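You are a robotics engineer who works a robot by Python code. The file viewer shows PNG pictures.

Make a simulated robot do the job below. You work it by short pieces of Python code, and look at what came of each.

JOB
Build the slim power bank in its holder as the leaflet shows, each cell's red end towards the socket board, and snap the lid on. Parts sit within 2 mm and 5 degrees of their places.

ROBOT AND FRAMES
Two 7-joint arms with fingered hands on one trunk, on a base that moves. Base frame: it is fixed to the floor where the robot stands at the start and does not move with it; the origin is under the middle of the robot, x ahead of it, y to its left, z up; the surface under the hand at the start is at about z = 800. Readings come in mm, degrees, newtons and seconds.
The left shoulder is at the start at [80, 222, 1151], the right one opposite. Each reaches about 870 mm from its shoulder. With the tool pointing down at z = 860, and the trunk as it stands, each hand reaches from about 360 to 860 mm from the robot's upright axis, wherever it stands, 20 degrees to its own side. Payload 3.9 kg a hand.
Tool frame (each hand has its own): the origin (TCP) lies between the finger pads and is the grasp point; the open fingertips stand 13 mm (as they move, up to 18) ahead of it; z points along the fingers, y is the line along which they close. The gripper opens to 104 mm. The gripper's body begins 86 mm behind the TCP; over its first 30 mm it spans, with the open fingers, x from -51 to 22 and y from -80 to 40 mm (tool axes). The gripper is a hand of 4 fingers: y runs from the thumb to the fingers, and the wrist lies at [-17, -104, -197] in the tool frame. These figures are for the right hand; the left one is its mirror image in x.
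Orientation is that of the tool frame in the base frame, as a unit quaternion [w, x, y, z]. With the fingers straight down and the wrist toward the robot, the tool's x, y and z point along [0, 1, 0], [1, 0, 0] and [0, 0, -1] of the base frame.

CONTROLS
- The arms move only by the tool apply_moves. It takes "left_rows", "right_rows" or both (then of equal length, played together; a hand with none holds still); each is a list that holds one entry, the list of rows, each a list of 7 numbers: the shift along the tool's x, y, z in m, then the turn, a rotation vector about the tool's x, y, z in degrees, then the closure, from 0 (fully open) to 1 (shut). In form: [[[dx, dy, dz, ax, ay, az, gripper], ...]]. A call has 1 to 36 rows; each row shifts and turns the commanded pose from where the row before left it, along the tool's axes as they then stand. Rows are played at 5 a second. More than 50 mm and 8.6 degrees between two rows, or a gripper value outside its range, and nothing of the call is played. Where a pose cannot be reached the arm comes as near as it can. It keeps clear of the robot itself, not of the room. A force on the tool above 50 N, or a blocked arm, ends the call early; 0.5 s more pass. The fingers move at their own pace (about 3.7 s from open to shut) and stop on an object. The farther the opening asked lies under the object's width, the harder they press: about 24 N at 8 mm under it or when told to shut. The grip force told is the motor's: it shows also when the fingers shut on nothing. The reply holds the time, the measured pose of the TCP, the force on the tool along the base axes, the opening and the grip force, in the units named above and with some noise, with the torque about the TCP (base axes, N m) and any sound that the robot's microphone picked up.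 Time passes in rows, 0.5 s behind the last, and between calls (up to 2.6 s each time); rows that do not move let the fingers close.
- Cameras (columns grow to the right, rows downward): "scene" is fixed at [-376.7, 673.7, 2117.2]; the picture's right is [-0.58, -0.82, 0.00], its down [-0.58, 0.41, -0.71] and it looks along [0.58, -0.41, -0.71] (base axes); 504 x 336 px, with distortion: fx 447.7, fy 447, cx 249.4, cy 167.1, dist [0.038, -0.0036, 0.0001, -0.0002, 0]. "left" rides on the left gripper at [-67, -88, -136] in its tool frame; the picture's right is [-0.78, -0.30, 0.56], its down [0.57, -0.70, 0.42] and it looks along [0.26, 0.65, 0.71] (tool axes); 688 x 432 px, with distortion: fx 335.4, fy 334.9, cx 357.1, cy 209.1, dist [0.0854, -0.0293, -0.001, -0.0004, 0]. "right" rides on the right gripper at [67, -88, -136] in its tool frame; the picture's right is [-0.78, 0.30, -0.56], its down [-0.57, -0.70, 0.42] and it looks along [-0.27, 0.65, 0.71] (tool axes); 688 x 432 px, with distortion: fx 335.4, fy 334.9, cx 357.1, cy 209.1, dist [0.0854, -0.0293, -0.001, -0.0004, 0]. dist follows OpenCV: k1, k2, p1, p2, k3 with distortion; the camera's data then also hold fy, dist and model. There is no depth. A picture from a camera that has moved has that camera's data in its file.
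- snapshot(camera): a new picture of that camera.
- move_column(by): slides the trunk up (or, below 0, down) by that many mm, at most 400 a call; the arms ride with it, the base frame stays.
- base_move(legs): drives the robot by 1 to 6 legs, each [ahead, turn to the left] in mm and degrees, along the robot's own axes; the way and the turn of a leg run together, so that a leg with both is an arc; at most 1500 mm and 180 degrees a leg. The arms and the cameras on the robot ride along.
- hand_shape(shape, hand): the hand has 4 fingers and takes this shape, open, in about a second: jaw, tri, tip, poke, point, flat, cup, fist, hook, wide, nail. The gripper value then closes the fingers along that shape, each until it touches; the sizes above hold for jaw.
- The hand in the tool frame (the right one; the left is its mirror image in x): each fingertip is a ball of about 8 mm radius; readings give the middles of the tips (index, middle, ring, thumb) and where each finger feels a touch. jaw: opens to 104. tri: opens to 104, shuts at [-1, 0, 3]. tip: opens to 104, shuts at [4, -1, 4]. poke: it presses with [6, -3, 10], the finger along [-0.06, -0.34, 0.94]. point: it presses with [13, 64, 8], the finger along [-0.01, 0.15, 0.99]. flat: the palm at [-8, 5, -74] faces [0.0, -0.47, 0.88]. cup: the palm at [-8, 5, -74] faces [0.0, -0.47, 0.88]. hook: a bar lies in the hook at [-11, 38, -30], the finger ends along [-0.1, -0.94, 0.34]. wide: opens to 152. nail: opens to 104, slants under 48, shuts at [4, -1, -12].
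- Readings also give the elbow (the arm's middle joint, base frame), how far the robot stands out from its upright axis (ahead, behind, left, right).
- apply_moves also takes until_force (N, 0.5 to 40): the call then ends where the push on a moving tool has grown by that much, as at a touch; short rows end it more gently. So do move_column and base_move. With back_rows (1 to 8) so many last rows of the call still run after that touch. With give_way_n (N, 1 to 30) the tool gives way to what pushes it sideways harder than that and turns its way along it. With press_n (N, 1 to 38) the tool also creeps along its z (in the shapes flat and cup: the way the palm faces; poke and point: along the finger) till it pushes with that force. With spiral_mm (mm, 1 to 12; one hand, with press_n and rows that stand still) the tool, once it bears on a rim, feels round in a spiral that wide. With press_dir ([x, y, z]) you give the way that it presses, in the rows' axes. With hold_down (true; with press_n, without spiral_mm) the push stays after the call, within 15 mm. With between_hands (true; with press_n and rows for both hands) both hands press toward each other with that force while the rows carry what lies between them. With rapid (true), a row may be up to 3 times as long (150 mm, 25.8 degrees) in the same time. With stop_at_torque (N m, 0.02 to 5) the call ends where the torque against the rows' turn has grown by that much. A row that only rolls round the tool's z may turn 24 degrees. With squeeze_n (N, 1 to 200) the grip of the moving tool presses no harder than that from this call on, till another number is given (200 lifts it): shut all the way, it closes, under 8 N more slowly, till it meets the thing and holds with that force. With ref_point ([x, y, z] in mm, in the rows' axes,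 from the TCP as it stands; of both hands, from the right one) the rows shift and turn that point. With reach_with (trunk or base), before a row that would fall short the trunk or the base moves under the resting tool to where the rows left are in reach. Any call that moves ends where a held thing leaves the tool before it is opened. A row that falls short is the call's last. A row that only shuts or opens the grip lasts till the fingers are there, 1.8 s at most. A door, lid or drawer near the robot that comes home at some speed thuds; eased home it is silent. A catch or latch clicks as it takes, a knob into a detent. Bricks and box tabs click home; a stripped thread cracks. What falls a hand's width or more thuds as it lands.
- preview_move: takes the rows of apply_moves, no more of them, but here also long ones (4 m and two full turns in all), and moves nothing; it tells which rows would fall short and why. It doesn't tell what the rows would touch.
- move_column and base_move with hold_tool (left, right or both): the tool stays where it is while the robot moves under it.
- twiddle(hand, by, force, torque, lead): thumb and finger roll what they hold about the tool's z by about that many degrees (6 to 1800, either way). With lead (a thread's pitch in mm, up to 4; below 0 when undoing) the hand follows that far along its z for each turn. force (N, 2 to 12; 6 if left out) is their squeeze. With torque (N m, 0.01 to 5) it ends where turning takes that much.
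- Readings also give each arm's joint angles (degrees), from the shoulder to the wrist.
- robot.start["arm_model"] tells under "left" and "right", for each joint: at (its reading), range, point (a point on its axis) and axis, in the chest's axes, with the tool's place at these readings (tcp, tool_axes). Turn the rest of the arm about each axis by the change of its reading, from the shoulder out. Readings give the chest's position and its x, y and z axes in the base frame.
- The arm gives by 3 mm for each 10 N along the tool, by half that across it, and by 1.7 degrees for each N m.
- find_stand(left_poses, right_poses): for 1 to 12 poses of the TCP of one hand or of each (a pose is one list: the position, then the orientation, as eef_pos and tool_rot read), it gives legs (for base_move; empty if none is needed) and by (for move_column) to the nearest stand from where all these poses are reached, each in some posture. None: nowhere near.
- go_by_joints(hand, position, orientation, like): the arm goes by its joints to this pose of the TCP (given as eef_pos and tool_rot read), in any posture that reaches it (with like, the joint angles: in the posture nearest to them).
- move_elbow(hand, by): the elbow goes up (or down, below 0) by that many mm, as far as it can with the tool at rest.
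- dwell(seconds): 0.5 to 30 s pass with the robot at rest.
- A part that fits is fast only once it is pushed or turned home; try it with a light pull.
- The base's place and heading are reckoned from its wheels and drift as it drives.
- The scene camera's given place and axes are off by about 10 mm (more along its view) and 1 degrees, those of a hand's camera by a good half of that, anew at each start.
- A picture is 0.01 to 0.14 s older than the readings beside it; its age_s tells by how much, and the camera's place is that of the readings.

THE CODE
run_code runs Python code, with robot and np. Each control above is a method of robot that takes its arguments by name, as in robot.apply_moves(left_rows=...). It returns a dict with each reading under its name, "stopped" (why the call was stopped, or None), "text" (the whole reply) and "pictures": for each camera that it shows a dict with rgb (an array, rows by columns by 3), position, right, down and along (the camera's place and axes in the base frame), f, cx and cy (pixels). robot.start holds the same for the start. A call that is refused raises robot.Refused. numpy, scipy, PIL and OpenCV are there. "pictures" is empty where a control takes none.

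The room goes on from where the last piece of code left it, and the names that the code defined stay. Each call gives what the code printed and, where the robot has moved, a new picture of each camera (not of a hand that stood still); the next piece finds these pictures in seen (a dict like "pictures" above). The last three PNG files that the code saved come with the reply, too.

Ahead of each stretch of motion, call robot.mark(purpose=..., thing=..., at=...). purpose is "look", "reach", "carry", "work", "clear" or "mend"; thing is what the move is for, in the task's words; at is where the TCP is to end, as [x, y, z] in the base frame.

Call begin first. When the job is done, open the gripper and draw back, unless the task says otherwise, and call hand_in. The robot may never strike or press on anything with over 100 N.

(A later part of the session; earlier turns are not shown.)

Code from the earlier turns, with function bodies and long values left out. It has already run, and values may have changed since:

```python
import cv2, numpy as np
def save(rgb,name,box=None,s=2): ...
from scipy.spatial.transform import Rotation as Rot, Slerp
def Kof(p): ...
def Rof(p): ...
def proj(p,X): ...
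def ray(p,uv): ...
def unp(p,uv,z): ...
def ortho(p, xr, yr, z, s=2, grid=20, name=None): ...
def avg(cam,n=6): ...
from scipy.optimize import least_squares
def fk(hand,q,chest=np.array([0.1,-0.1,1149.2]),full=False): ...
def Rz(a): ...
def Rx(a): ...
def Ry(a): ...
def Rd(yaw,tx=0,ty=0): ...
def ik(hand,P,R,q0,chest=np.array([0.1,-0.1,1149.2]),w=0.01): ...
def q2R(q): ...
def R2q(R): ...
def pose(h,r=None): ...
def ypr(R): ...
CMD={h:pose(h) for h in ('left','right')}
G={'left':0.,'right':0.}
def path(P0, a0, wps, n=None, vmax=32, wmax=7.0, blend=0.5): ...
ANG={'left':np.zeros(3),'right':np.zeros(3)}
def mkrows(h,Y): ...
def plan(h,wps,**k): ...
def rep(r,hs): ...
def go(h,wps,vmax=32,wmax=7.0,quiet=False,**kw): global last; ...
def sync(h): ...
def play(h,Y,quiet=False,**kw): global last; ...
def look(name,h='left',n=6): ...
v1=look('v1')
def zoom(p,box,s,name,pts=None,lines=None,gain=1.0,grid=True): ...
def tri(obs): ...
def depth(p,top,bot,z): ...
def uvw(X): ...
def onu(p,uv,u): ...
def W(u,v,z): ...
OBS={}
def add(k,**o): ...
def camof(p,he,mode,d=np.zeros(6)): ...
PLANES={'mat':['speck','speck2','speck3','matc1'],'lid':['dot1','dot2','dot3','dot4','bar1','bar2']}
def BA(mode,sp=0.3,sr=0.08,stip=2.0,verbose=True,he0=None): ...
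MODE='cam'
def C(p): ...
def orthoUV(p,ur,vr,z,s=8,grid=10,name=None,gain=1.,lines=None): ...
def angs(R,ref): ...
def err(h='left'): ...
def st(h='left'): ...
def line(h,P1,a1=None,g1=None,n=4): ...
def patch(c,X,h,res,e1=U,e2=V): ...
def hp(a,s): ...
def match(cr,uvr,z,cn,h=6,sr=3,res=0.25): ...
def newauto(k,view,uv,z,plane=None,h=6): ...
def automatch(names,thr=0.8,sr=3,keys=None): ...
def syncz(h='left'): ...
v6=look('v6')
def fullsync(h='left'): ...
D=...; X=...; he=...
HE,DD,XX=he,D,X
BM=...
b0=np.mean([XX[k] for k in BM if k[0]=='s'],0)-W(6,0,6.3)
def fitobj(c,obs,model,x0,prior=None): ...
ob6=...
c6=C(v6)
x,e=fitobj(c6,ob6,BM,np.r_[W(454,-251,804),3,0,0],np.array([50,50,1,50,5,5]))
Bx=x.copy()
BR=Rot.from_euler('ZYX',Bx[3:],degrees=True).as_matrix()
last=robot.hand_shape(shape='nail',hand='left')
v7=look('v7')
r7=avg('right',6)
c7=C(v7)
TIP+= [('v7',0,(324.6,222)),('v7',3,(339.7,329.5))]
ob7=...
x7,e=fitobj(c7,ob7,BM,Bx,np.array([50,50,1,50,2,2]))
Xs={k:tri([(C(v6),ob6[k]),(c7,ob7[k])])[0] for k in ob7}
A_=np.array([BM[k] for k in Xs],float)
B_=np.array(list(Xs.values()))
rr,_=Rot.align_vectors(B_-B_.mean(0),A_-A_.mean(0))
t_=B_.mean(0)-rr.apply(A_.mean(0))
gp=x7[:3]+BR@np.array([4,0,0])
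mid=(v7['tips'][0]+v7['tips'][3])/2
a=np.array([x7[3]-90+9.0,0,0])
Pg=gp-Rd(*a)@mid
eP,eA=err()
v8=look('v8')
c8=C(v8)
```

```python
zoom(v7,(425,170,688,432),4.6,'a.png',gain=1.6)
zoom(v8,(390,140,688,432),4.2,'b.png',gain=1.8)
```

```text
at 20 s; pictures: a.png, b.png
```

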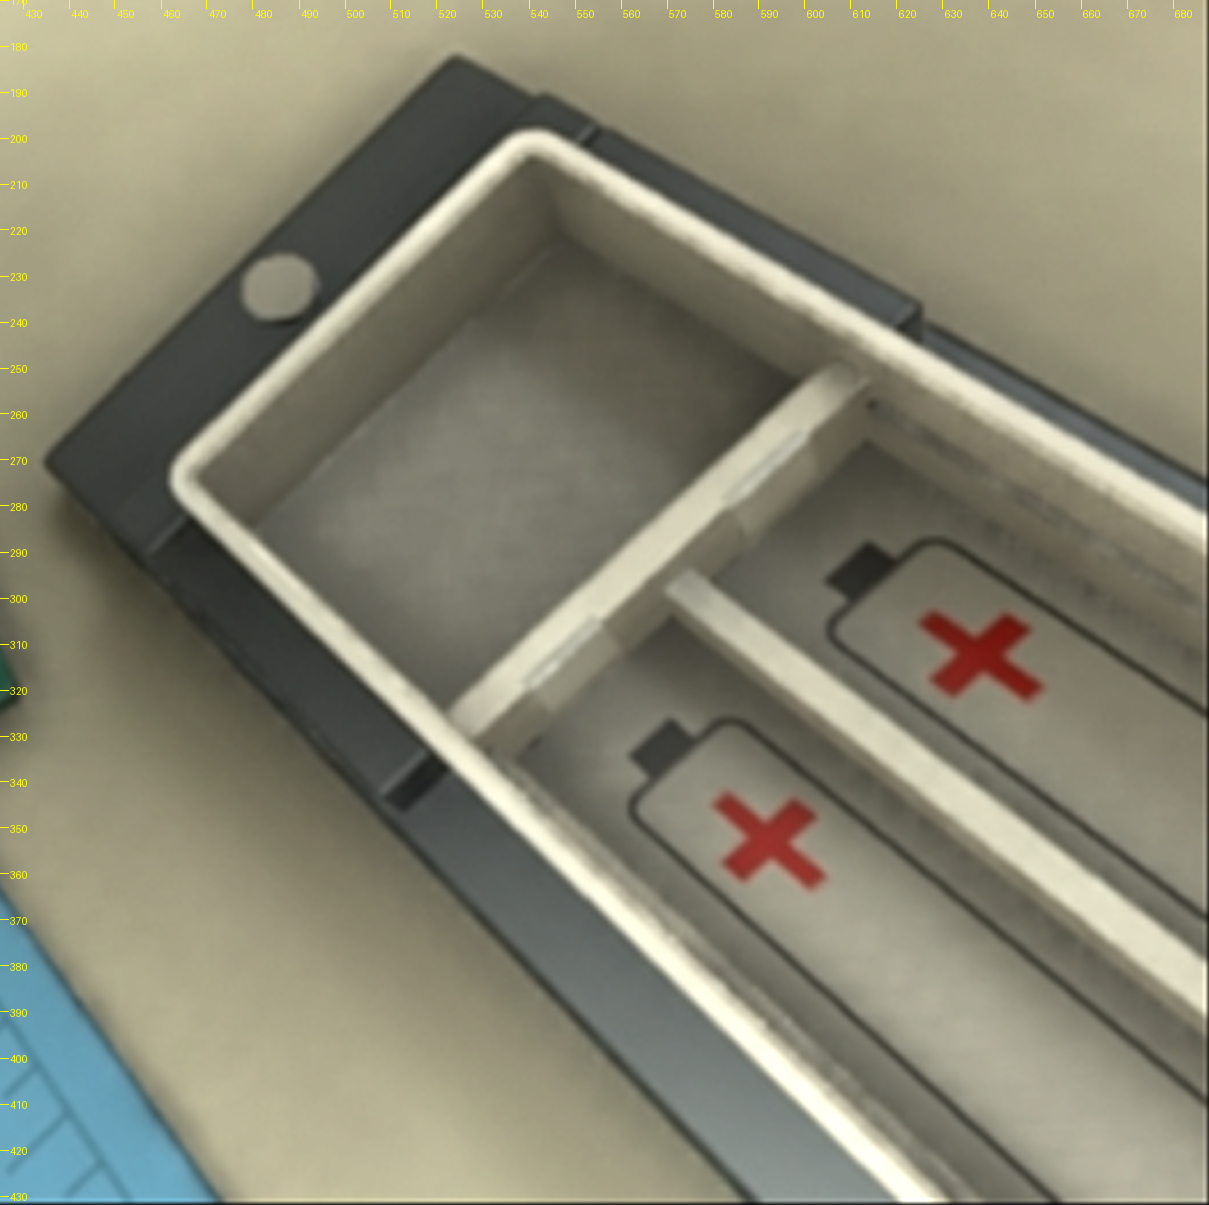

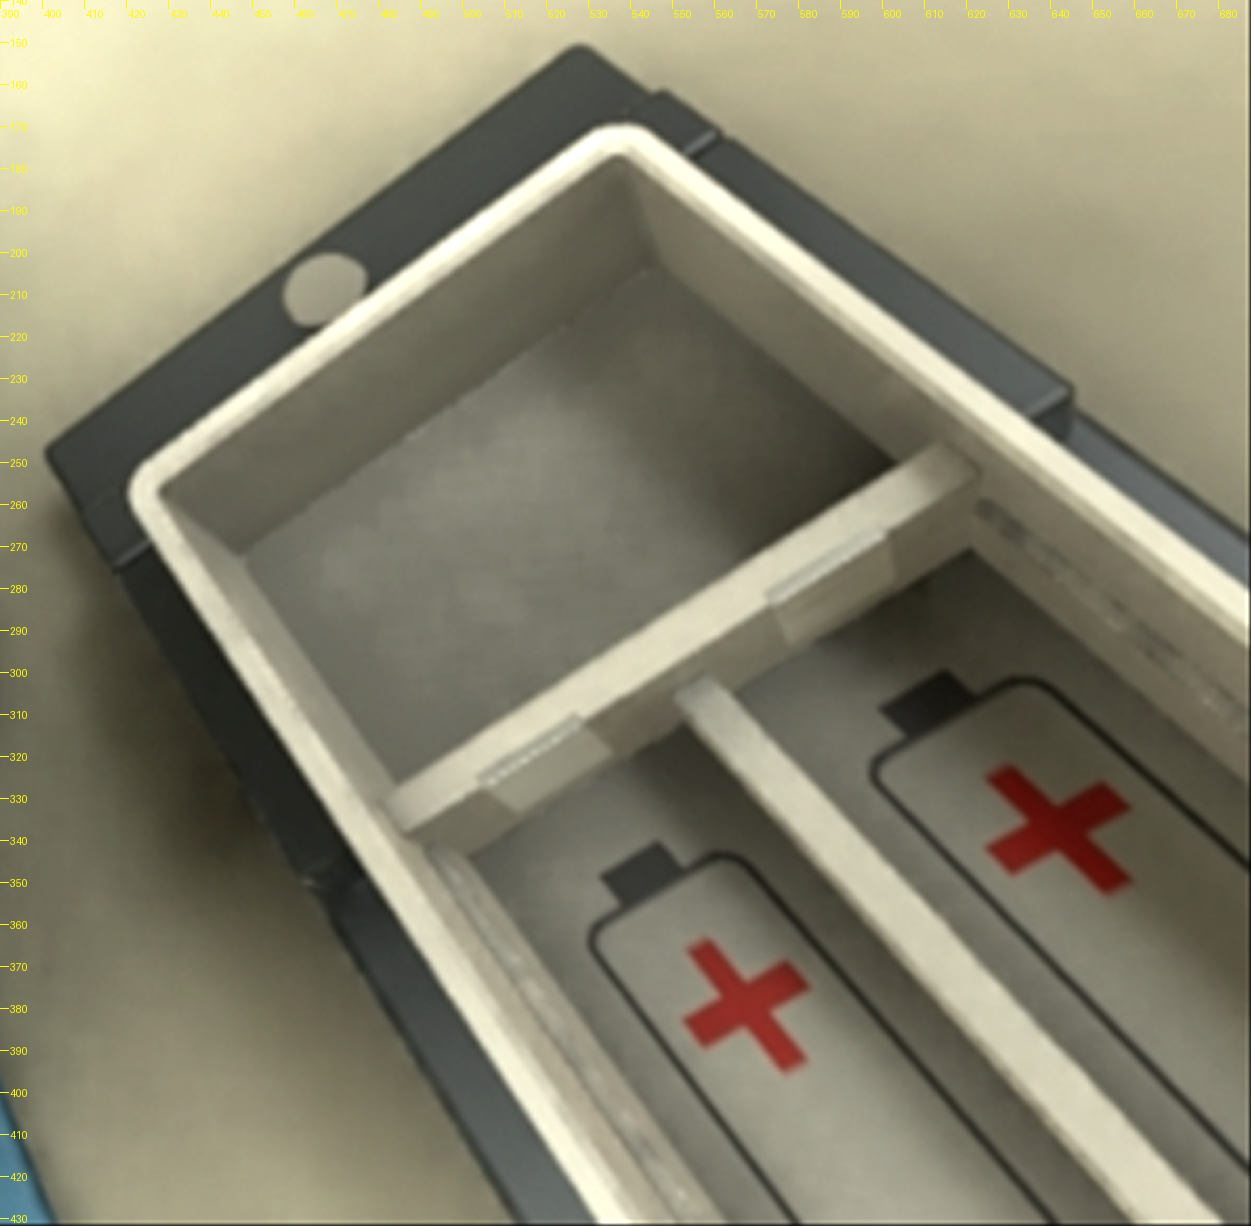

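```python
ob8=dict(sA1=(325,309.8),sA2=(351.5,299.4),sA3=(347.3,273),sA4=(322.3,284),sB1=(321.2,271),sB2=(345,261),sB3=(342.3,239),sB4=(319,248.8),RL=(384,304.2),RR=(366.8,226.8),chip=(361.2,263.5),smd1=(370.7,302),smd2=(365,292.4),smd3=(357.3,234.6))
for k in BM:
    for n,o in (('v6',ob6),('v7',ob7),('v8',ob8)):
        if k in o: add('b2'+k,**{n:o[k]})
add('screwR',v7=(485.6,232.4),v8=(467.3,208.8)); add('plateA',v7=(434.2,270.3),v8=(400.2,247.6)); add('plateB',v6=(566,329.3),v7=(524.3,181.3),v8=(528,149.6))
add('pkfloor',v8=(448,272)); add('pkfloorB',v7=(547,222),v8=(545.5,203)); add('div1',v8=(481.3,330.2)); add('div2',v8=(486.3,338.5))
add('div3',v7=(607.5,248),v8=(613.5,244.5)); add('div4',v7=(614.5,252.3),v8=(623.3,252))
add('plusNF',v1=(544.2,217.4),v7=(592.2,352.6),v8=(567.6,379)); add('plusNN',v1=(582,231.4),v7=(638.3,312.4),v8=(641.8,337))
add('nubNF',v1=(552,206),v7=(569,332.8),v8=(542.8,348)); add('nubNN',v1=(590.3,219),v7=(612.4,294),v8=(610.7,307.3))
add('bayfloor',v7=(613.3,265.8),v8=(621.3,270.6)); add('rib1',v1=(571,196.3),v7=(569.3,298),v8=(550.3,305.3)); add('rib2',v1=(576,198),v7=(574.7,293.3),v8=(558.3,300.3))
add('inA',v1=(562.3,140),v7=(466.7,274.2),v8=(427.3,257)); add('inB',v1=(646.8,156.5),v7=(540.7,202.7),v8=(537.5,175))
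OBS.pop('rimA'); OBS.pop('rimB')
PLANES['floor']=['plusNF','plusNN','nubNF','nubNN']
HE,DD,XX=BA('cam',sp=0.8,sr=0.1,he0=HE)
for k in ['speck3','screwR','plateA','plateB','pkfloor','pkfloorB','div1','div2','div3','div4','inA','inB','plusNF','plusNN','nubNF','nubNN','bayfloor','rib1','rib2']+['b2'+k for k in ob7]: print(k,uvw(XX[k])[0])
c8=C(v8); c7=C(v7)
print('tips',uvw(c8['T'][0]+(v8['tips']+v7['tips'])[[0,3]]/2@c8['T'][1].T), 'tool',uvw(c8['T'][0]))
zr=(XX['inA'][2]+XX['inB'][2])/2
orthoUV(c8,(360,425),(-230,-150),zr,14,5,'a.png',1.5)
orthoUV(C(v1),(355,430),(-235,-35),zr,7,10,'b.png',1.3)
orthoUV(C(v1),(355,430),(-235,-35),XX['div1'][2],7,10,'c.png',1.3)
```

```text
cam cost 57.4 he [-5.93  0.29  3.71 -0.12 -0.25 -0.15  0.32  0.26  0.2 ] sd [0.61 0.73 0.98 0.2  0.13 0.13 0.29 0.78 0.76]
   start [ 0.14  0.56 -0.33  0.05  0.    0.  ] rms 0.1 13
   v1 [-0.26 -0.65 -0.26 -0.01  0.05 -0.12] rms 0.18 43
   v2 [-0.2   0.28  0.05  0.   -0.07  0.13] rms 0.19 25
   v3 [-0.08 -0.75  0.94 -0.02 -0.01 -0.  ] rms 0.07 6
   v4 [ 0.51  0.18  0.18 -0.04 -0.    0.  ] rms 0.14 19
   v5 [-0.   -0.07 -0.4  -0.    0.01 -0.02] rms 0.04 6
   v6 [-0.32  0.8  -0.81  0.05  0.03 -0.04] rms 0.21 24
   v7 [ 0.24 -0.69  0.41 -0.07 -0.01 -0.01] rms 0.21 30
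   v8 [-0.    0.29  0.25  0.01 -0.02  0.05] rms 0.18 32
  tipres [[0.4, -0.9], [-0.4, -0.5], [1.6, 1.3], [-0.1, -0.4], [-2.1, -2.7], [0.6, -1.6], [0.2, 0.3], [0.5, -1.5]]
speck3 [ 535.5 -269.8  802.5]
screwR [ 392.6 -235.9  810.1]
plateA [ 425.7 -242.4  808.1]
plateB [ 359.8 -241.8  808.9]
pkfloor [ 414.2 -217.9  811.8]
pkfloorB [ 371.3 -218.4  810.3]
div1 [ 414.3 -190.6  824.8]
div2 [ 414.4 -187.9  825. ]
div3 [ 374.  -187.6  835.5]
div4 [ 372.6 -186.4  830.3]
inA [ 414.8 -219.1  828.1]
inB [ 370.8 -218.1  830.2]
plusNF [ 404.  -172.   810.7]
plusNN [ 381.8 -171.9  810.7]
nubNF [ 404.  -181.2  810.7]
nubNN [ 381.7 -181.2  810.7]
bayfloor [ 371.4 -188.5  807.1]
rib1 [ 394.3 -187.3  821. ]
rib2 [ 391.6 -187.4  820.6]
b2sA1 [ 470.4 -238.3  812. ]
b2sA2 [ 456.8 -234.8  810.6]
b2sA3 [ 453.6 -247.5  810.3]
b2sA4 [ 466.8 -250.7  812.2]
b2sB1 [ 465.2 -257.3  811.8]
b2sB2 [ 452.  -254.1  810.1]
b2sB3 [ 448.8 -266.7  809.7]
b2sB4 [ 462.2 -270.3  811.2]
b2FL [ 470.5 -232.9  807.6]
b2RL [ 446.5 -227.5  803.2]
b2RR [ 436.1 -268.1  803. ]
b2chip [ 446.  -248.8  808. ]
b2smd1 [ 451.3 -231.4  804.6]
b2smd2 [ 451.9 -237.2  804.4]
b2smd3 [ 442.5 -267.5  803.7]
tips [[ 450.8 -278.2  815.1]
 [ 464.5 -223.9  816.1]] tool [[ 463.3 -252.5  802.7]]
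at 20 s; pictures: a.png, b.png, c.png
```

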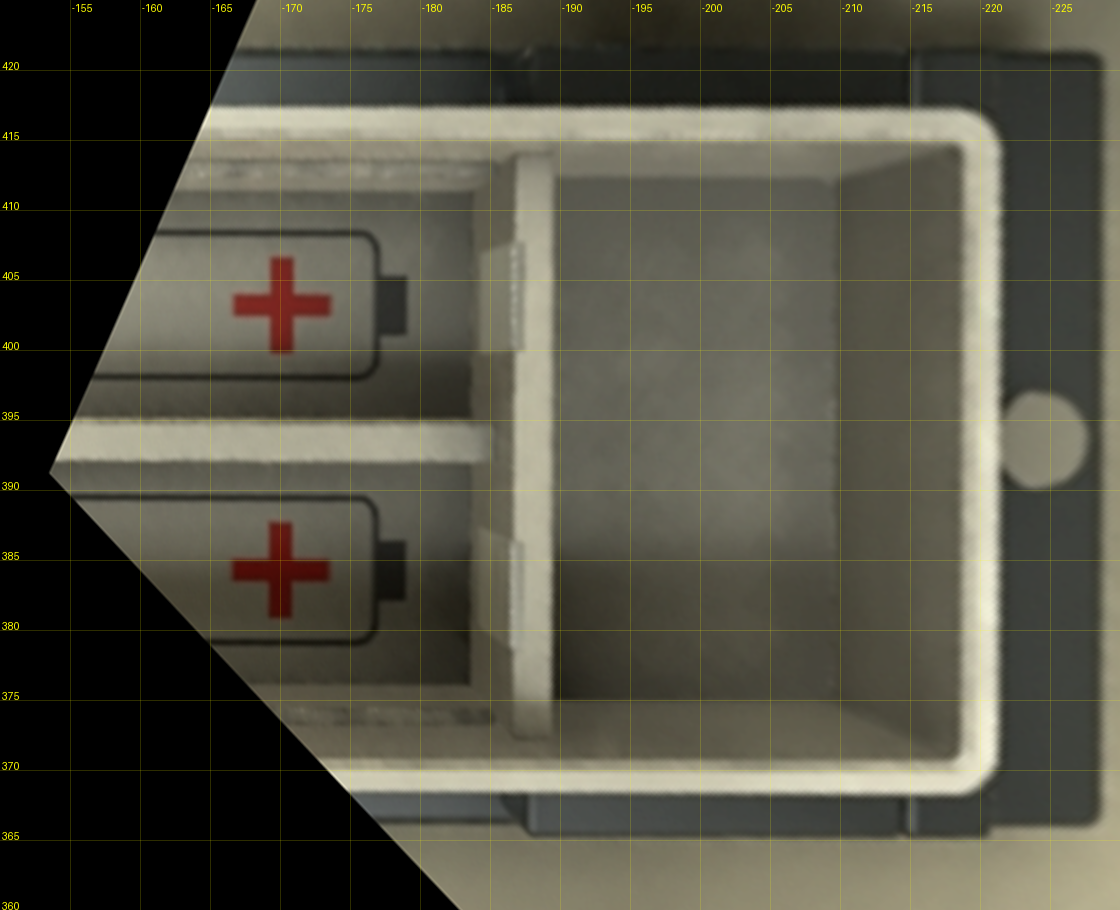

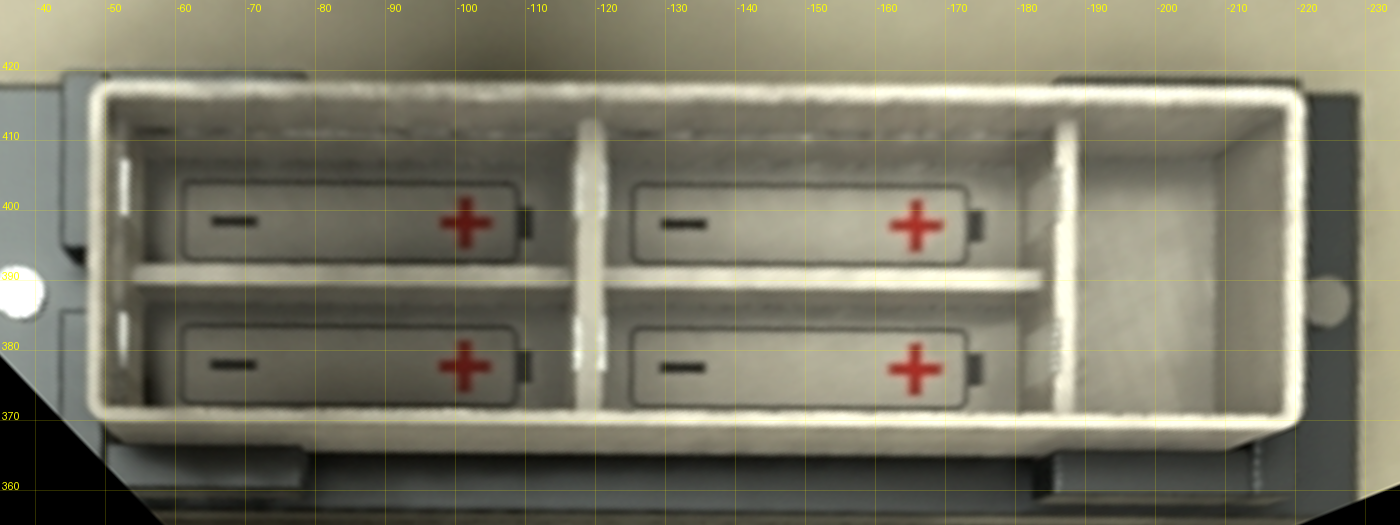

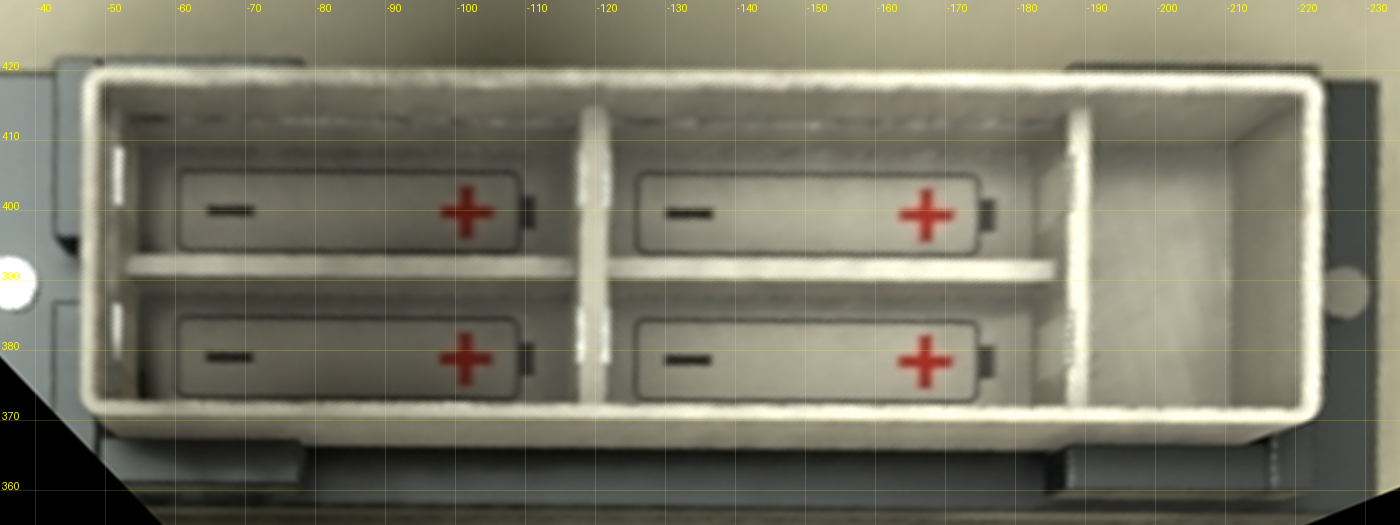

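```python
for k in ['div3','div4','bayfloor']: OBS.pop(k)
P1=CMD['left'][0]+W(-0.6,-0.9,-2.5)
r=play('left',np.r_[line('left',P1,n=2),np.tile(np.r_[P1,ANG['left'],0.6],(3,1))],press_n=3); syncz(); st()
r=play('left',np.tile(np.r_[CMD['left'][0],ANG['left'],1.0],(2,1)),press_n=3,squeeze_n=5); syncz(); st()
v9=look('v9')
zoom(v9,(260,190,420,370),7,'a.png',gain=1.8)
```

```text
t 20.9 stopped None
left [ 518.1 -107.3  796.6] ypr [-77.71   0.14  -0.22] F [0.3, -0.1, 3.9] T [0.1, 0.02, 0.02] w 42.2 gf 0.0 
  tips [[-10.8, 27.0, -11.4], [11.0, -3.2, -46.1], [30.4, -6.8, -53.8], [0.2, -29.9, -14.6]] q [60.1, 31.6, -73.1, 96.8, 68.2, -47.4, -3.0] elb [340.6, 303.5, 1041.0]
{'left_mean force': [0.23, 0.32, 2.38], 'left_touch': [None, None, None, [-1.3, -28.4, -5.4]], 'right_mean force': [-0.05, 0.03, -0.08], "left joints allow a turn about the tool's z of": [90.0, -130.0]}
  uvz [ 464.1 -254.1  796.6] ang [-77.71   0.14  -0.22] cmd [ 463.5 -253.1  796.6] [-77.62   0.11   0.  ] G 0.6
t 22.2 stopped None
left [ 517.3 -106.3  799.4] ypr [-7.771e+01  2.000e-02 -2.300e-01] F [-0.6, 0.2, 1.9] T [0.01, 0.03, 0.03] w 37.3 gf 4.9 
  tips [[-10.4, 25.0, -12.3], [11.1, -3.3, -53.3], [29.3, -7.3, -60.0], [0.3, -28.3, -12.6]] q [60.0, 31.8, -73.0, 96.9, 68.3, -47.4, -3.1] elb [340.6, 303.5, 1041.0]
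{'left_mean force': [-0.66, 0.3, 2.66], 'left_touch': [[-6.8, 21.2, -5.7], None, None, [-0.9, -22.3, -7.9]], 'right_mean force': [0.17, 0.2, 0.14], "left joints allow a turn about the tool's z of": [90.0, -130.0]}
  uvz [ 463.6 -252.9  799.4] ang [-7.771e+01  2.000e-02 -2.300e-01] cmd [ 463.5 -253.1  799.4] [-77.62   0.11   0.  ] G 1.0
at 22 s; pictures: scene, left, a.png
```

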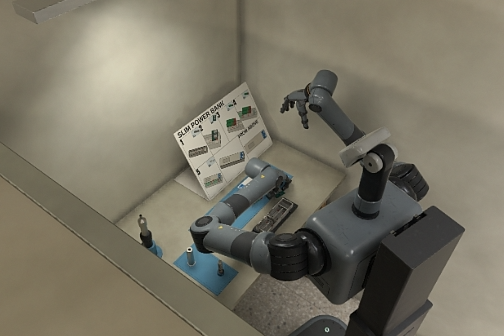

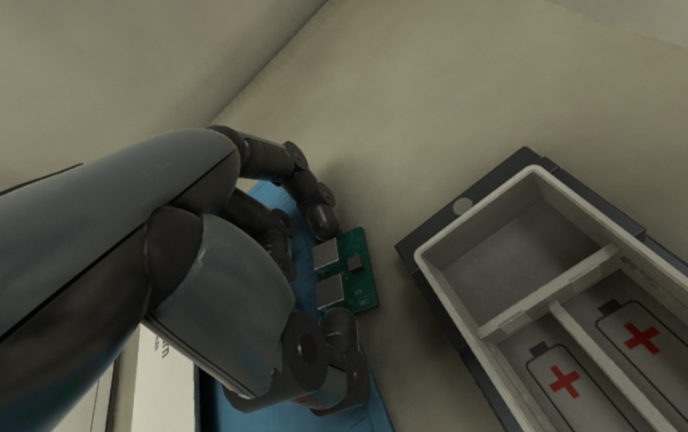

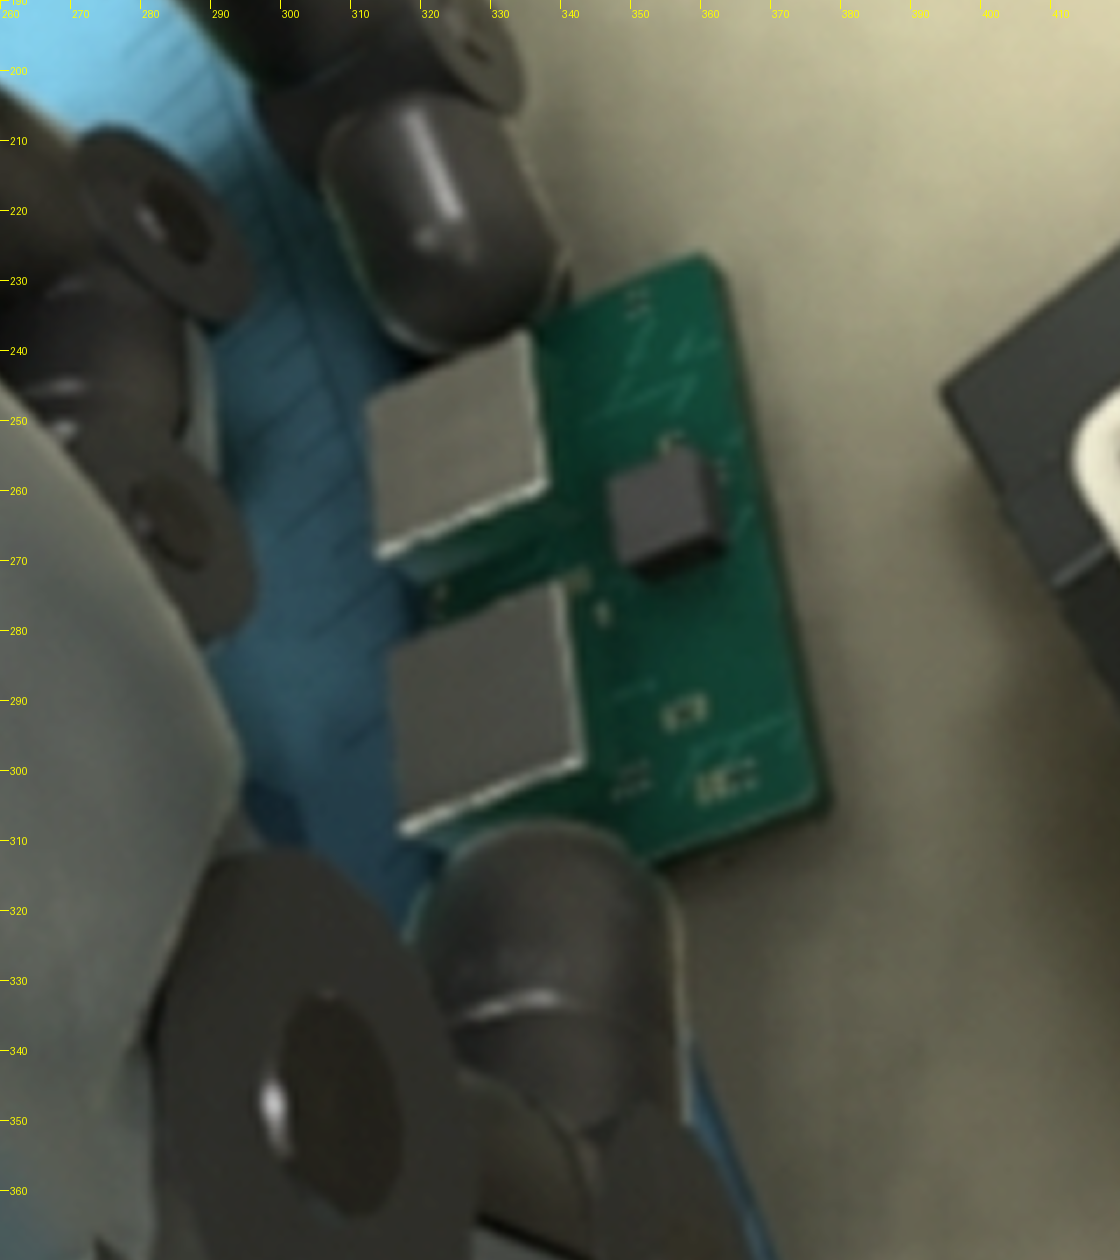

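```python
P1=CMD['left'][0].copy()
Y=np.array([np.r_[P1+[0,0,dz],ANG['left'],1.0] for dz in (0,0,0.3,0.6,1.0,1.5,2.2,3.2,5,7)])
r=play('left',Y,squeeze_n=9); st()
v10=look('v10')
zoom(v10,(260,190,420,370),7,'a.png',gain=1.8)
```

```text
t 24.7 stopped None
left [ 516.9 -106.6  804.1] ypr [-7.76e+01  1.00e-02 -1.10e-01] F [0.1, 0.6, 0.6] T [-0.01, 0.03, -0.01] w 36.5 gf 9.3 
  tips [[-9.4, 24.8, -11.8], [11.4, -3.0, -53.7], [30.0, -6.2, -62.2], [0.3, -28.3, -12.6]] q [60.4, 32.1, -72.6, 97.5, 68.5, -47.9, -2.8] elb [343.8, 303.7, 1044.8]
{'left_touch': [[-5.0, 20.5, -5.4], None, None, [0.4, -21.7, -4.8]], "left joints allow a turn about the tool's z of": [90.0, -130.0]}
  uvz [ 463.1 -253.1  804.1] ang [-7.76e+01  1.00e-02 -1.10e-01] cmd [ 463.5 -253.1  806.4] [-77.62   0.11   0.  ] G 1.0
at 25 s; pictures: scene, left, a.png
```

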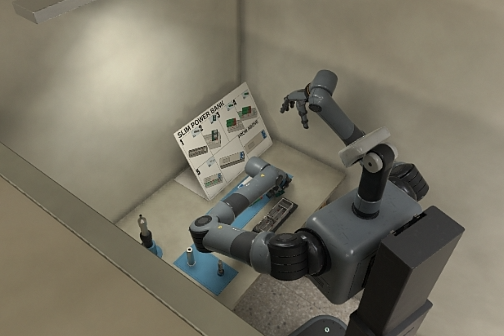

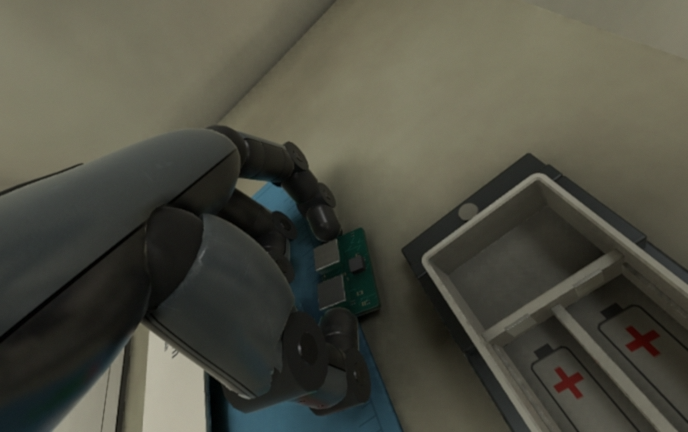

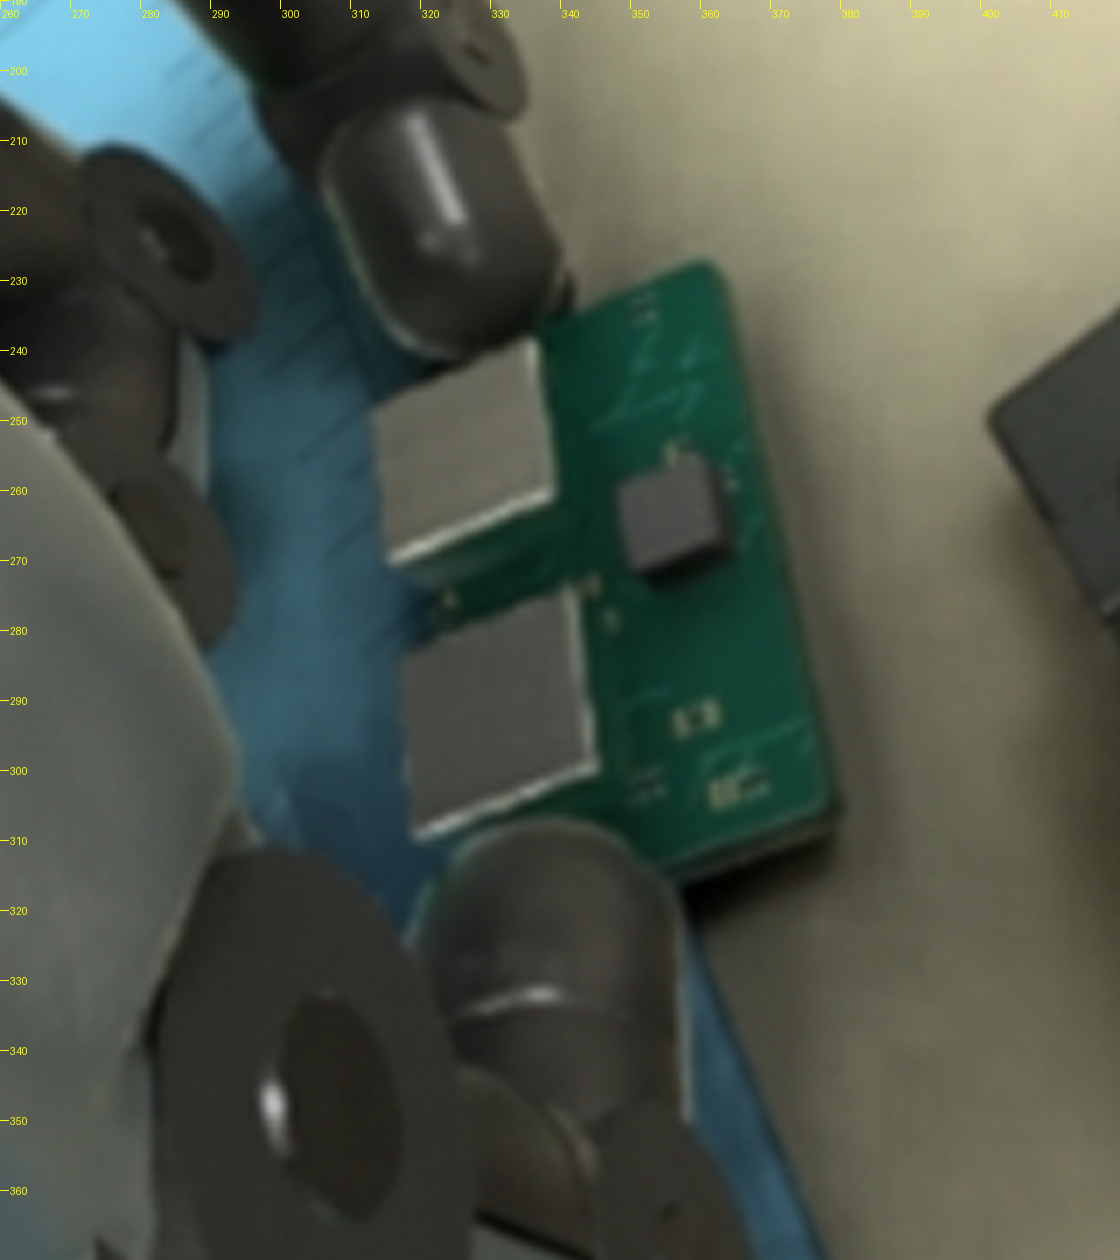

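```python
# refine the board model from both sightings
ks=[k for k in BM if 'b2'+k in XX]
A_=np.array([BM[k] for k in ks],float); B_=np.array([XX['b2'+k] for k in ks])
rr,_=Rot.align_vectors(B_-B_.mean(0),A_-A_.mean(0)); t_=B_.mean(0)-rr.apply(A_.mean(0))
BM2={k:rr.inv().apply(XX['b2'+k]-t_) for k in ks}; print({k:v.round(1).tolist() for k,v in BM2.items()})
ob10=dict(sA1=(319,310.2),sA2=(345.6,300),sA3=(342,273.4),sA4=(317,284),sB1=(315.2,271),sB2=(339.4,260.8),sB3=(336.8,238.4),sB4=(313,248.6),RL=(378.8,305.6),RR=(362,226.2),chip=(355.6,263),smd1=(365.2,302.6),smd2=(359.4,292.6),smd3=(351.8,234))
def toolcam(p):
    c=camof(p,HE,MODE); Pt,Rt=c['T']; q=dict(c); q['position']=Rt.T@(c['position']-Pt); q['right'],q['down'],q['along']=Rof(c)@Rt; return q
c10=C(v10); Pt,Rt=c10['T']
x0=np.r_[Rt.T@(t_+[0,0,4]-Pt),Rot.from_matrix(Rt.T@rr.as_matrix()).as_euler('ZYX',degrees=True)]
xb,e=fitobj(toolcam(v10),ob10,BM2,x0,np.array([5,5,2,5,3,3])); print(x0.round(1),xb.round(1),e)
SY=16.65
def tool_for(xb,Pobj,Robj,ref):
    Rb=Rot.from_euler('ZYX',xb[3:],degrees=True).as_matrix(); Rt=Robj@Rb.T; return Pobj-Rt@xb[:3],angs(Rt,ref)
Pp,ap=tool_for(xb,W(392.8,-204.6,845),Rz(SY-90),-154); print(uvw(Pp),ap)
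P0_=CMD['left'][0]
wps=[(P0_+[0,0,42],ANG['left'],1,6),((P0_+Pp)/2*[1,1,0]+[0,0,856],(ANG['left']+ap)/2,1),(Pp+[0,0,10],ap,1),(Pp,ap,1,2)]
Y=plan('left',wps,wmax=6); print(len(Y),robot.preview_move(left_rows=[mkrows('left',Y)])['text'])
```

```text
{'sA1': [13.5, 16.3, 5.8], 'sA2': [-0.5, 16.5, 5.8], 'sA3': [-0.7, 3.4, 5.9], 'sA4': [13.1, 3.5, 6.5], 'sB1': [13.0, -3.4, 6.3], 'sB2': [-0.7, -3.4, 6.0], 'sB3': [-0.8, -16.4, 6.0], 'sB4': [13.1, -16.7, 6.2], 'FL': [12.0, 21.5, 1.5], 'RL': [-12.9, 21.0, -0.6], 'RR': [-13.4, -20.9, 0.6], 'chip': [-7.9, 0.3, 4.5], 'smd1': [-7.2, 18.3, 0.4], 'smd2': [-5.3, 12.8, 0.2], 'smd3': [-7.3, -18.8, 0.7]}
[  -9.6   -2.2   -5.1    9.     5.9 -178.1] [  -8.3   -1.5   -5.2    9.     6.4 -178.7] 0.26949049549728393
[[ 392.5 -212.4  838.9]] [-154.43575107   -0.25847352   -6.51401481]
23 every row is in reach
left fingertips at the last pose, as now bent (base frame): [[411.0, -93.0, 849.0], [448.0, -103.0, 889.0], [459.0, -119.0, 894.0], [463.0, -78.0, 849.0]]
at 25 s; pictures: scene
```

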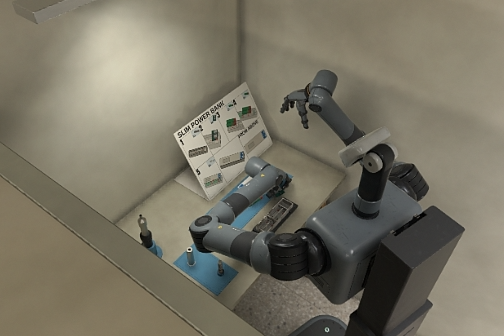

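```python
robot.mark(purpose='carry',thing='socket board',at=[float(Pp[0]),float(Pp[1]),826.])
r=play('left',Y); st()
v11=look('v11'); c11=C(v11)
def SH(a,b,z): # shell frame: a across (+ = far side), b along (v-like)
    return W(392.85+a+(b+190)*np.radians(17-SY),b-a*np.radians(17-SY),z)
def seg(pts,n=12):
    pts=np.array(pts); return np.concatenate([np.linspace(pts[i],pts[i+1],n) for i in range(len(pts)-1)])
def rect(a0,a1,b0,b1,z): return seg([SH(a0,b0,z),SH(a1,b0,z),SH(a1,b1,z),SH(a0,b1,z),SH(a0,b0,z)])
ZR=829.4
SHELL=[rect(-22.2,22.2,-218.7,-49.8,ZR),rect(-24.5,24.5,-221.2,-47.4,ZR),rect(-22,22,-190.6,-187.8,825),rect(-22,22,-121.5,-118,825)]
zoom(v11,(230,150,470,400),5,'a.png',gain=1.6,lines=[proj(c11,L) for L in SHELL])
zoom(v11,(250,190,420,370),7,'b.png',gain=1.8)
```

```text
t 29.6 stopped None
left [437.5 -89.3 835.9] ypr [-154.53   -0.25   -6.62] F [0.0, 0.5, 0.0] T [-0.02, 0.0, -0.01] w 36.5 gf 8.5 
  tips [[-9.4, 24.8, -11.8], [11.4, -2.5, -57.4], [30.3, -4.3, -63.7], [0.3, -28.3, -12.6]] q [70.0, 17.1, -66.6, 78.0, 108.0, -92.2, -80.3] elb [364.4, 219.8, 1068.9]
{'left_touch': [[-5.8, 20.7, -5.1], None, None, [-0.1, -22.0, -5.3]], "left joints allow a turn about the tool's z of": [100.0, -230.0]}
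  uvz [ 392.3 -213.3  835.9] ang [-154.53   -0.25   -6.62] cmd [ 392.5 -212.4  838.9] [-154.44   -0.26   -6.51] G 1.0
at 30 s; pictures: scene, left, a.png, b.png
```

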